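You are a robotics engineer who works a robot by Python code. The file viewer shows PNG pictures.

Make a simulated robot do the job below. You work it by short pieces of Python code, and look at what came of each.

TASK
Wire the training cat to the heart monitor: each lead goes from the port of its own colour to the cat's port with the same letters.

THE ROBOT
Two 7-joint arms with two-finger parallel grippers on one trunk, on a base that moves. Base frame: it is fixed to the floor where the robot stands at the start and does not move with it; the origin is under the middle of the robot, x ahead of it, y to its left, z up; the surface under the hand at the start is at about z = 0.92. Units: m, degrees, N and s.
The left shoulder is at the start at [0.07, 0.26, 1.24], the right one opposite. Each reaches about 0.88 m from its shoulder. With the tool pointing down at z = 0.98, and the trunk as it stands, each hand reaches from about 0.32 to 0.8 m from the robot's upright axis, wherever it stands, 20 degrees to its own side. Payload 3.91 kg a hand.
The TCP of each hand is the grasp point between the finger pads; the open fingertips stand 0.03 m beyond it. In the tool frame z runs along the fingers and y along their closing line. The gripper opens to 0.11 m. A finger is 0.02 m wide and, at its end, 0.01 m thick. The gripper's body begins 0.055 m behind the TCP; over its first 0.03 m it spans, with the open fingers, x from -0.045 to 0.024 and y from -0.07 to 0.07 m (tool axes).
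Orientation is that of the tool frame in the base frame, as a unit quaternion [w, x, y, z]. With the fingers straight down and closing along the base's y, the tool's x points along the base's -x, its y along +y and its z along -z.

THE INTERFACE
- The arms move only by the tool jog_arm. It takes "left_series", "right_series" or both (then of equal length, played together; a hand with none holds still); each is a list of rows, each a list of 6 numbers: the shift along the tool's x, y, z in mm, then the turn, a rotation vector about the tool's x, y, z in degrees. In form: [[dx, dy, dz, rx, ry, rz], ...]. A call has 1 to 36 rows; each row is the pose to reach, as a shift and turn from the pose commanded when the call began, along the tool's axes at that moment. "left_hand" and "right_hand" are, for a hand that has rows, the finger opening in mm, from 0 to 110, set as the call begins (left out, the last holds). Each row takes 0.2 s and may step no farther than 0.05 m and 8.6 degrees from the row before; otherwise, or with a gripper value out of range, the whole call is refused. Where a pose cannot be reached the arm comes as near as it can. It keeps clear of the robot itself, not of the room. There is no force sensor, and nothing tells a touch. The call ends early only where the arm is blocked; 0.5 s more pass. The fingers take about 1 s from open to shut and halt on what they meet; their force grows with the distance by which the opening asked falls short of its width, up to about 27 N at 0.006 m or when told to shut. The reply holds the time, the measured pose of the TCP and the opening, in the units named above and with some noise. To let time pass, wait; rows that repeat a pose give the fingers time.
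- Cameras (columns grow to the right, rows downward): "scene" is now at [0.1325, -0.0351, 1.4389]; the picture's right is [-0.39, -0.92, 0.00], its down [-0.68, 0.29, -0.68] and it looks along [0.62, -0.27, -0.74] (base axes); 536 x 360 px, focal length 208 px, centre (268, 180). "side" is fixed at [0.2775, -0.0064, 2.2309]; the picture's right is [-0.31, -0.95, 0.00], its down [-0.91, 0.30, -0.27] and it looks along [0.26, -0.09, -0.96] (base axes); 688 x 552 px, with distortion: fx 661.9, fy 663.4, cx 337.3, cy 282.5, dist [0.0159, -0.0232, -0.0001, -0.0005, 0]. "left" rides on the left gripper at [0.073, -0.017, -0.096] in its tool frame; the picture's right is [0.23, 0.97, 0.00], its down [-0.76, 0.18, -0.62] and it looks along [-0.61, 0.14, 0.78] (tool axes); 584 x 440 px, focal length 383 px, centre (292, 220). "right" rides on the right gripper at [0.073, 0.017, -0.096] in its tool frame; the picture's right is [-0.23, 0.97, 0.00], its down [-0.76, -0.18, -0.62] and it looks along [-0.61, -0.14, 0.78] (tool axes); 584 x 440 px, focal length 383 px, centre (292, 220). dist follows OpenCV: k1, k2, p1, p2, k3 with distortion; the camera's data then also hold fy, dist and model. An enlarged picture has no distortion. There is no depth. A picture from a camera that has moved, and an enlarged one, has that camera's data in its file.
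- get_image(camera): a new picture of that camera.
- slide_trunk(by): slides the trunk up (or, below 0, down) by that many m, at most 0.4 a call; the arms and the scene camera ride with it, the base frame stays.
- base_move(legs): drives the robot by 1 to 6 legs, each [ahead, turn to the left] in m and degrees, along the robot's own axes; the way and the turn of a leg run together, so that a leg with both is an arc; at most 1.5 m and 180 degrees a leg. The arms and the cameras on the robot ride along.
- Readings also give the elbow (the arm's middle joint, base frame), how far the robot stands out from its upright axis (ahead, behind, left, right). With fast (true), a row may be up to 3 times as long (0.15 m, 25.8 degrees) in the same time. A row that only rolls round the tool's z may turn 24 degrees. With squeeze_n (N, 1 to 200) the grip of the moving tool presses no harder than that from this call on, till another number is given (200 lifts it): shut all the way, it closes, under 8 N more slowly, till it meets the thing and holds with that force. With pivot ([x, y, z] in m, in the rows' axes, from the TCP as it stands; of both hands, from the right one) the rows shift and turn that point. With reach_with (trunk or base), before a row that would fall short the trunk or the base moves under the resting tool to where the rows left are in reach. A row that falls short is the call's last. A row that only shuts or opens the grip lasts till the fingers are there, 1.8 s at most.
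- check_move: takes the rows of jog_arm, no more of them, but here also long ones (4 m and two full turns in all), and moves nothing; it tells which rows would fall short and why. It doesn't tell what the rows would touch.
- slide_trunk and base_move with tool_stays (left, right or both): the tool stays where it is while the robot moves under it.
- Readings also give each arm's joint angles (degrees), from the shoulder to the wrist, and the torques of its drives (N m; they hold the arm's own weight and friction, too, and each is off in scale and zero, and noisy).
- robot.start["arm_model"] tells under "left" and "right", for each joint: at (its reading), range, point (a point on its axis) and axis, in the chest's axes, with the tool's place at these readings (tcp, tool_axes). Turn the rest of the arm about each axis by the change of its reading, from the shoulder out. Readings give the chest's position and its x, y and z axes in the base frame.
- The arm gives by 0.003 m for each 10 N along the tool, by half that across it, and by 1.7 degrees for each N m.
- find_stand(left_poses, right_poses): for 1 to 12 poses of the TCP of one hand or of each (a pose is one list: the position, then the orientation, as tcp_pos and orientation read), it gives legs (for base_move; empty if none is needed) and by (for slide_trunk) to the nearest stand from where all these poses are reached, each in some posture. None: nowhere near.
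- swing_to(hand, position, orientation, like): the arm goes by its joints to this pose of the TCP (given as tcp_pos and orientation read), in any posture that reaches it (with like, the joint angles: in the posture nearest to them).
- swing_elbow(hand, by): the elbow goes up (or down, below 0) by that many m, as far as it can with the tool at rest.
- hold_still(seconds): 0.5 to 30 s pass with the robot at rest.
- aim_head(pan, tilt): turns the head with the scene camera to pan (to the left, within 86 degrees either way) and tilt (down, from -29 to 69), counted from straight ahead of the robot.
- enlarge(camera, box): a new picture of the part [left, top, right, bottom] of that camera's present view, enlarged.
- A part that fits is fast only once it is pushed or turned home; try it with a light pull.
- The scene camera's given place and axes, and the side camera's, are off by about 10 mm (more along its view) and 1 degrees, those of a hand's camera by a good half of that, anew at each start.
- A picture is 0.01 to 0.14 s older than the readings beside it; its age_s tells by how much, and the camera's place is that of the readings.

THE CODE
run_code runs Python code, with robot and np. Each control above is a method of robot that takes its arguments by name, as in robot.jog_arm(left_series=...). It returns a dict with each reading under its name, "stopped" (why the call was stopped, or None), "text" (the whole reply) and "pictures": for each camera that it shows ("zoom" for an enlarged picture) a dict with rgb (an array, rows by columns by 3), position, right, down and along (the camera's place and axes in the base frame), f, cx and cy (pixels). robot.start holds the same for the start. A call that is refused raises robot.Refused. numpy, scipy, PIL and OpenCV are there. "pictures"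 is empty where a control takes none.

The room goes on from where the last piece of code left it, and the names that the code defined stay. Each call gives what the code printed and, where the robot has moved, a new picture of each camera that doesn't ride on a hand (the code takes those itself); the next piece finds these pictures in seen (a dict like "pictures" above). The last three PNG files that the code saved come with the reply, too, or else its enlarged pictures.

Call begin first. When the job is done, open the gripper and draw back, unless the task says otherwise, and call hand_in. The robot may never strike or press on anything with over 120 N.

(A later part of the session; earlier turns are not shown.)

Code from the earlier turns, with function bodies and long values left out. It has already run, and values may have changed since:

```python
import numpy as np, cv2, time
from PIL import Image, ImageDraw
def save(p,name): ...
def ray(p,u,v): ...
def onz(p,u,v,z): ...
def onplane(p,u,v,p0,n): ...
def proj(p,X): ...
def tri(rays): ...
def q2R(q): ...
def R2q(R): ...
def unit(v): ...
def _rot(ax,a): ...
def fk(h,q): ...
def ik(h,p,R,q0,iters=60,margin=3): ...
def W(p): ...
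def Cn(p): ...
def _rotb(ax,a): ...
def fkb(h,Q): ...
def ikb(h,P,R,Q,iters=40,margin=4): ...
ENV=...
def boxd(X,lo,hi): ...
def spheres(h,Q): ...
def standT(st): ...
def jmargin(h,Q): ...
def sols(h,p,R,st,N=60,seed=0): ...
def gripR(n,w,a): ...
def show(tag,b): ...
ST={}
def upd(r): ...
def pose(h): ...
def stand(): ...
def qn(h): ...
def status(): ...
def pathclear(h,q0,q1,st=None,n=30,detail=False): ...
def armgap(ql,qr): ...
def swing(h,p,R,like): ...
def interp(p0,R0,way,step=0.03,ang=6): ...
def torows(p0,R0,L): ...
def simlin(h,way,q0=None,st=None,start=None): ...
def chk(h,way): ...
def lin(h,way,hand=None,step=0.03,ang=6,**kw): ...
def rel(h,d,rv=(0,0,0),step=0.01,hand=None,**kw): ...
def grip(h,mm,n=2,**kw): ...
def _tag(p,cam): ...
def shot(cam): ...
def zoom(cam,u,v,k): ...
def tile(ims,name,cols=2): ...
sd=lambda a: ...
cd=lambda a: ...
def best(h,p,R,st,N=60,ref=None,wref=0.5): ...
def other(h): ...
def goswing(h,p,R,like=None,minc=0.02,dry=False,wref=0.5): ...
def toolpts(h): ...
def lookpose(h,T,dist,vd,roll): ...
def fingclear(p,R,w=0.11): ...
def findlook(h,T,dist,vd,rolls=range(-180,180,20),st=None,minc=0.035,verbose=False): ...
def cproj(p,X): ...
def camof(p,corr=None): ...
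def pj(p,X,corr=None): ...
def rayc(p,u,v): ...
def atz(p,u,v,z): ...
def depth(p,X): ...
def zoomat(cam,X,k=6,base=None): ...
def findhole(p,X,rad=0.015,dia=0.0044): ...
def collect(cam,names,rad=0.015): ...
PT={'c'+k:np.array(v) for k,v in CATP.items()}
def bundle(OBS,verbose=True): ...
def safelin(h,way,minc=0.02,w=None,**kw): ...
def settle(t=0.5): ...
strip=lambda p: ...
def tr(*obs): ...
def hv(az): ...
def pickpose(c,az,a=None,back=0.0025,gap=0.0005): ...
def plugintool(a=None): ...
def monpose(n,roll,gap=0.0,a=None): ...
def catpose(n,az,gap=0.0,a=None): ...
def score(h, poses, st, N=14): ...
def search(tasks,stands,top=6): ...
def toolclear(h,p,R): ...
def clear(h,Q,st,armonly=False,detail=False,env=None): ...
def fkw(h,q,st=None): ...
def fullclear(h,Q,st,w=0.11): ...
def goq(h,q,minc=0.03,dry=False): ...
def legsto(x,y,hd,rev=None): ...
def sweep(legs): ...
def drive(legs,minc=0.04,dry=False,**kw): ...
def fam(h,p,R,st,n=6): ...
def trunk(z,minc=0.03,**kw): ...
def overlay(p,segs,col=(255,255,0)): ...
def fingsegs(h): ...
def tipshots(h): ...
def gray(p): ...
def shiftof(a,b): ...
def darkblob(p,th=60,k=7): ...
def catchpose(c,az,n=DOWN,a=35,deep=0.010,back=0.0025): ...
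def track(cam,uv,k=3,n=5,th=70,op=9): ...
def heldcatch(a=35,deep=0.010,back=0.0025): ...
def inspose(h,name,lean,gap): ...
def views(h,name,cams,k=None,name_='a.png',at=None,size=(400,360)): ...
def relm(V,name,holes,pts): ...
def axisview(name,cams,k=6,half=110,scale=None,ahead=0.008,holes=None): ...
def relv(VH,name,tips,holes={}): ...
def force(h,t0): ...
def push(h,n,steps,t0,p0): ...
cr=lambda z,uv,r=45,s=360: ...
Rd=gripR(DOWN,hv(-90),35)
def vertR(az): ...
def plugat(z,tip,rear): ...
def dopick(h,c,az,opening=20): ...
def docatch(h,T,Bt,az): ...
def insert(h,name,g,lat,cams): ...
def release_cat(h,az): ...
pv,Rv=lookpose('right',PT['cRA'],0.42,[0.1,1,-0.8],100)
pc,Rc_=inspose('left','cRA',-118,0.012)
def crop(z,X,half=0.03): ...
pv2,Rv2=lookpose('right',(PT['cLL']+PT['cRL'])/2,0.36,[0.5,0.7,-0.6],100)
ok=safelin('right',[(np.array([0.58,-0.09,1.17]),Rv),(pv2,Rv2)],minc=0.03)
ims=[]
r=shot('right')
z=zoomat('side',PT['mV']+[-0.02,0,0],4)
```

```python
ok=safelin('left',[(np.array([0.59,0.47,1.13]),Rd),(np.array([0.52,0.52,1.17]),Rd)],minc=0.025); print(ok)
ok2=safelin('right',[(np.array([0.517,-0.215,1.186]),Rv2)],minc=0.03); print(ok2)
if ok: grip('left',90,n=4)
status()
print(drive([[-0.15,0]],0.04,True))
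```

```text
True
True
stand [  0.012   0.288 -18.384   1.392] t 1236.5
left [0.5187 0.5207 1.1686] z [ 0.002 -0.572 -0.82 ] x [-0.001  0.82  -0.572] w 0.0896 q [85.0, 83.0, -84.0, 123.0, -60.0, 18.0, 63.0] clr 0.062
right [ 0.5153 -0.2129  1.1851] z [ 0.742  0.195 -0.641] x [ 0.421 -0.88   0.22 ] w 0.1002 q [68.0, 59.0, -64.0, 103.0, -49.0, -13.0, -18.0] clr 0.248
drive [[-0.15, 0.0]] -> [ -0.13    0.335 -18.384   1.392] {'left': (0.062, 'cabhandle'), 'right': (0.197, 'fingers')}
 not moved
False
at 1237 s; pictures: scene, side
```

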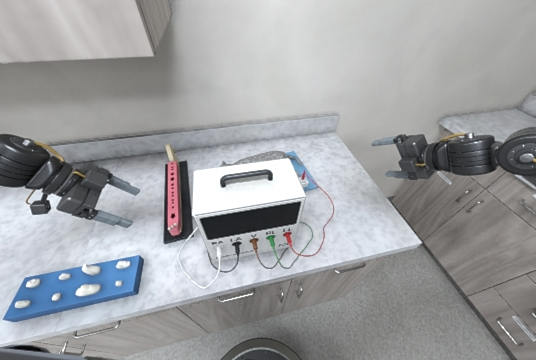

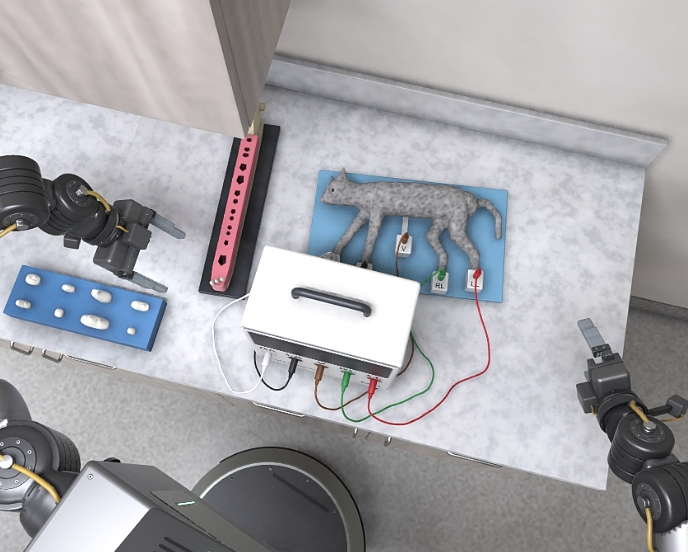

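```python
print(drive([[-0.12,0]],0.04,False))
r=robot.hold_still(seconds=3); upd(r); status()
d=shot('side')
s0=robot.start['pictures']['side']['rgb']
Image.fromarray(np.hstack([s0,d['rgb']]).astype(np.uint8)).save('cmp.png')
z=zoomat('side',np.array([0.58,0.15,0.97]),2); Image.fromarray(z['rgb'].astype(np.uint8)).resize((1032,828),Image.BICUBIC).save('m2.png')
z=zoomat('scene',PT['mV']+[-0.02,0,0],5); Image.fromarray(z['rgb'].astype(np.uint8)).resize((1072,720),Image.BICUBIC).save('m.png')
```

```text
drive [[-0.12, 0.0]] -> [ -0.102   0.326 -18.384   1.392] {'left': (0.062, 'cabhandle'), 'right': (0.197, 'fingers')}
 at [ -0.104   0.325 -18.433   1.391]
True
stand [ -0.1     0.325 -18.437   1.392] t 1241.2
left [0.4072 0.5566 1.17  ] z [ 0.002 -0.572 -0.82 ] x [-0.001  0.82  -0.572] w 0.0896 q [85.0, 83.0, -84.0, 123.0, -60.0, 18.0, 63.0] clr 0.153
right [ 0.4022 -0.1764  1.1861] z [ 0.741  0.193 -0.643] x [ 0.42 -0.88  0.22] w 0.1002 q [68.0, 59.0, -64.0, 103.0, -49.0, -13.0, -18.0] clr 0.233
at 1241 s; pictures: scene, side, cmp.png, m2.png, m.png
```

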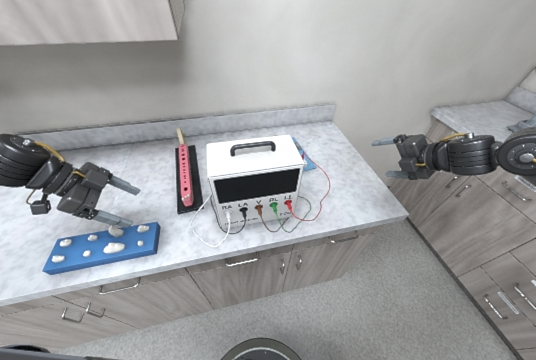

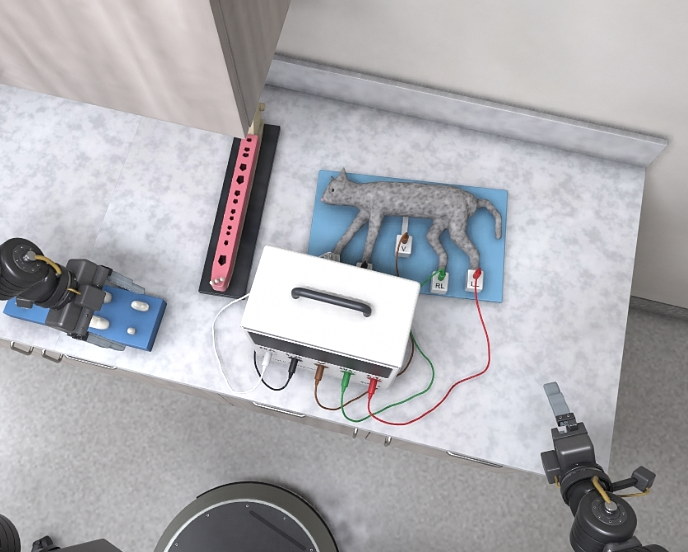

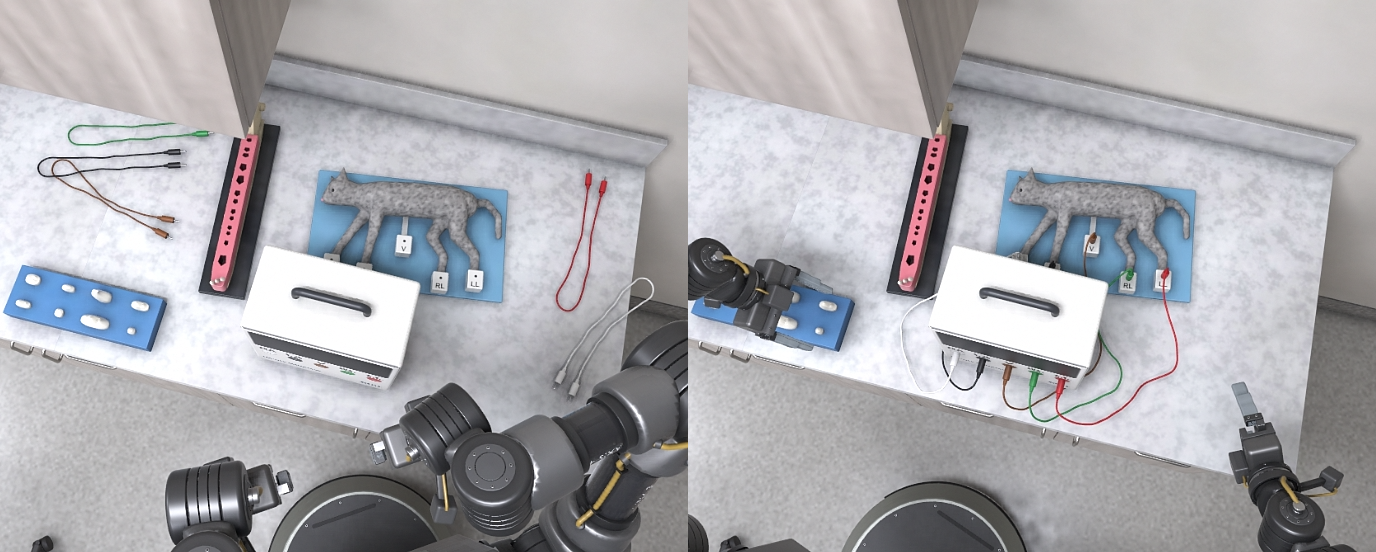

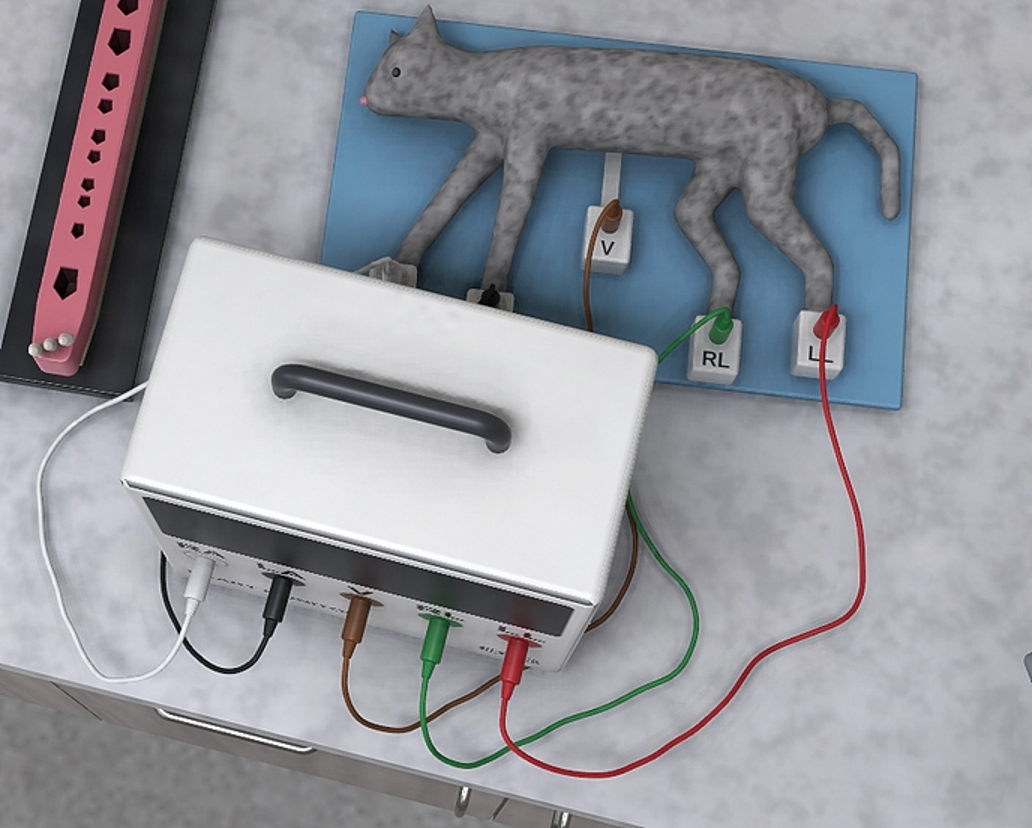

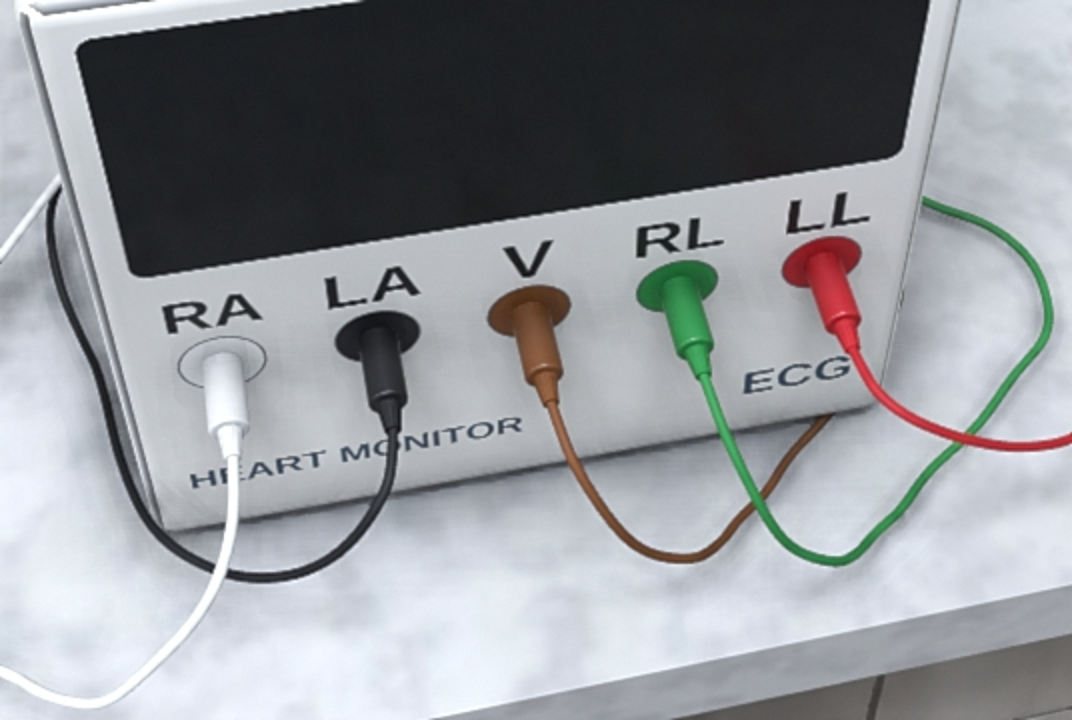

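Request:
hand_in()

```text
Handed in.
```

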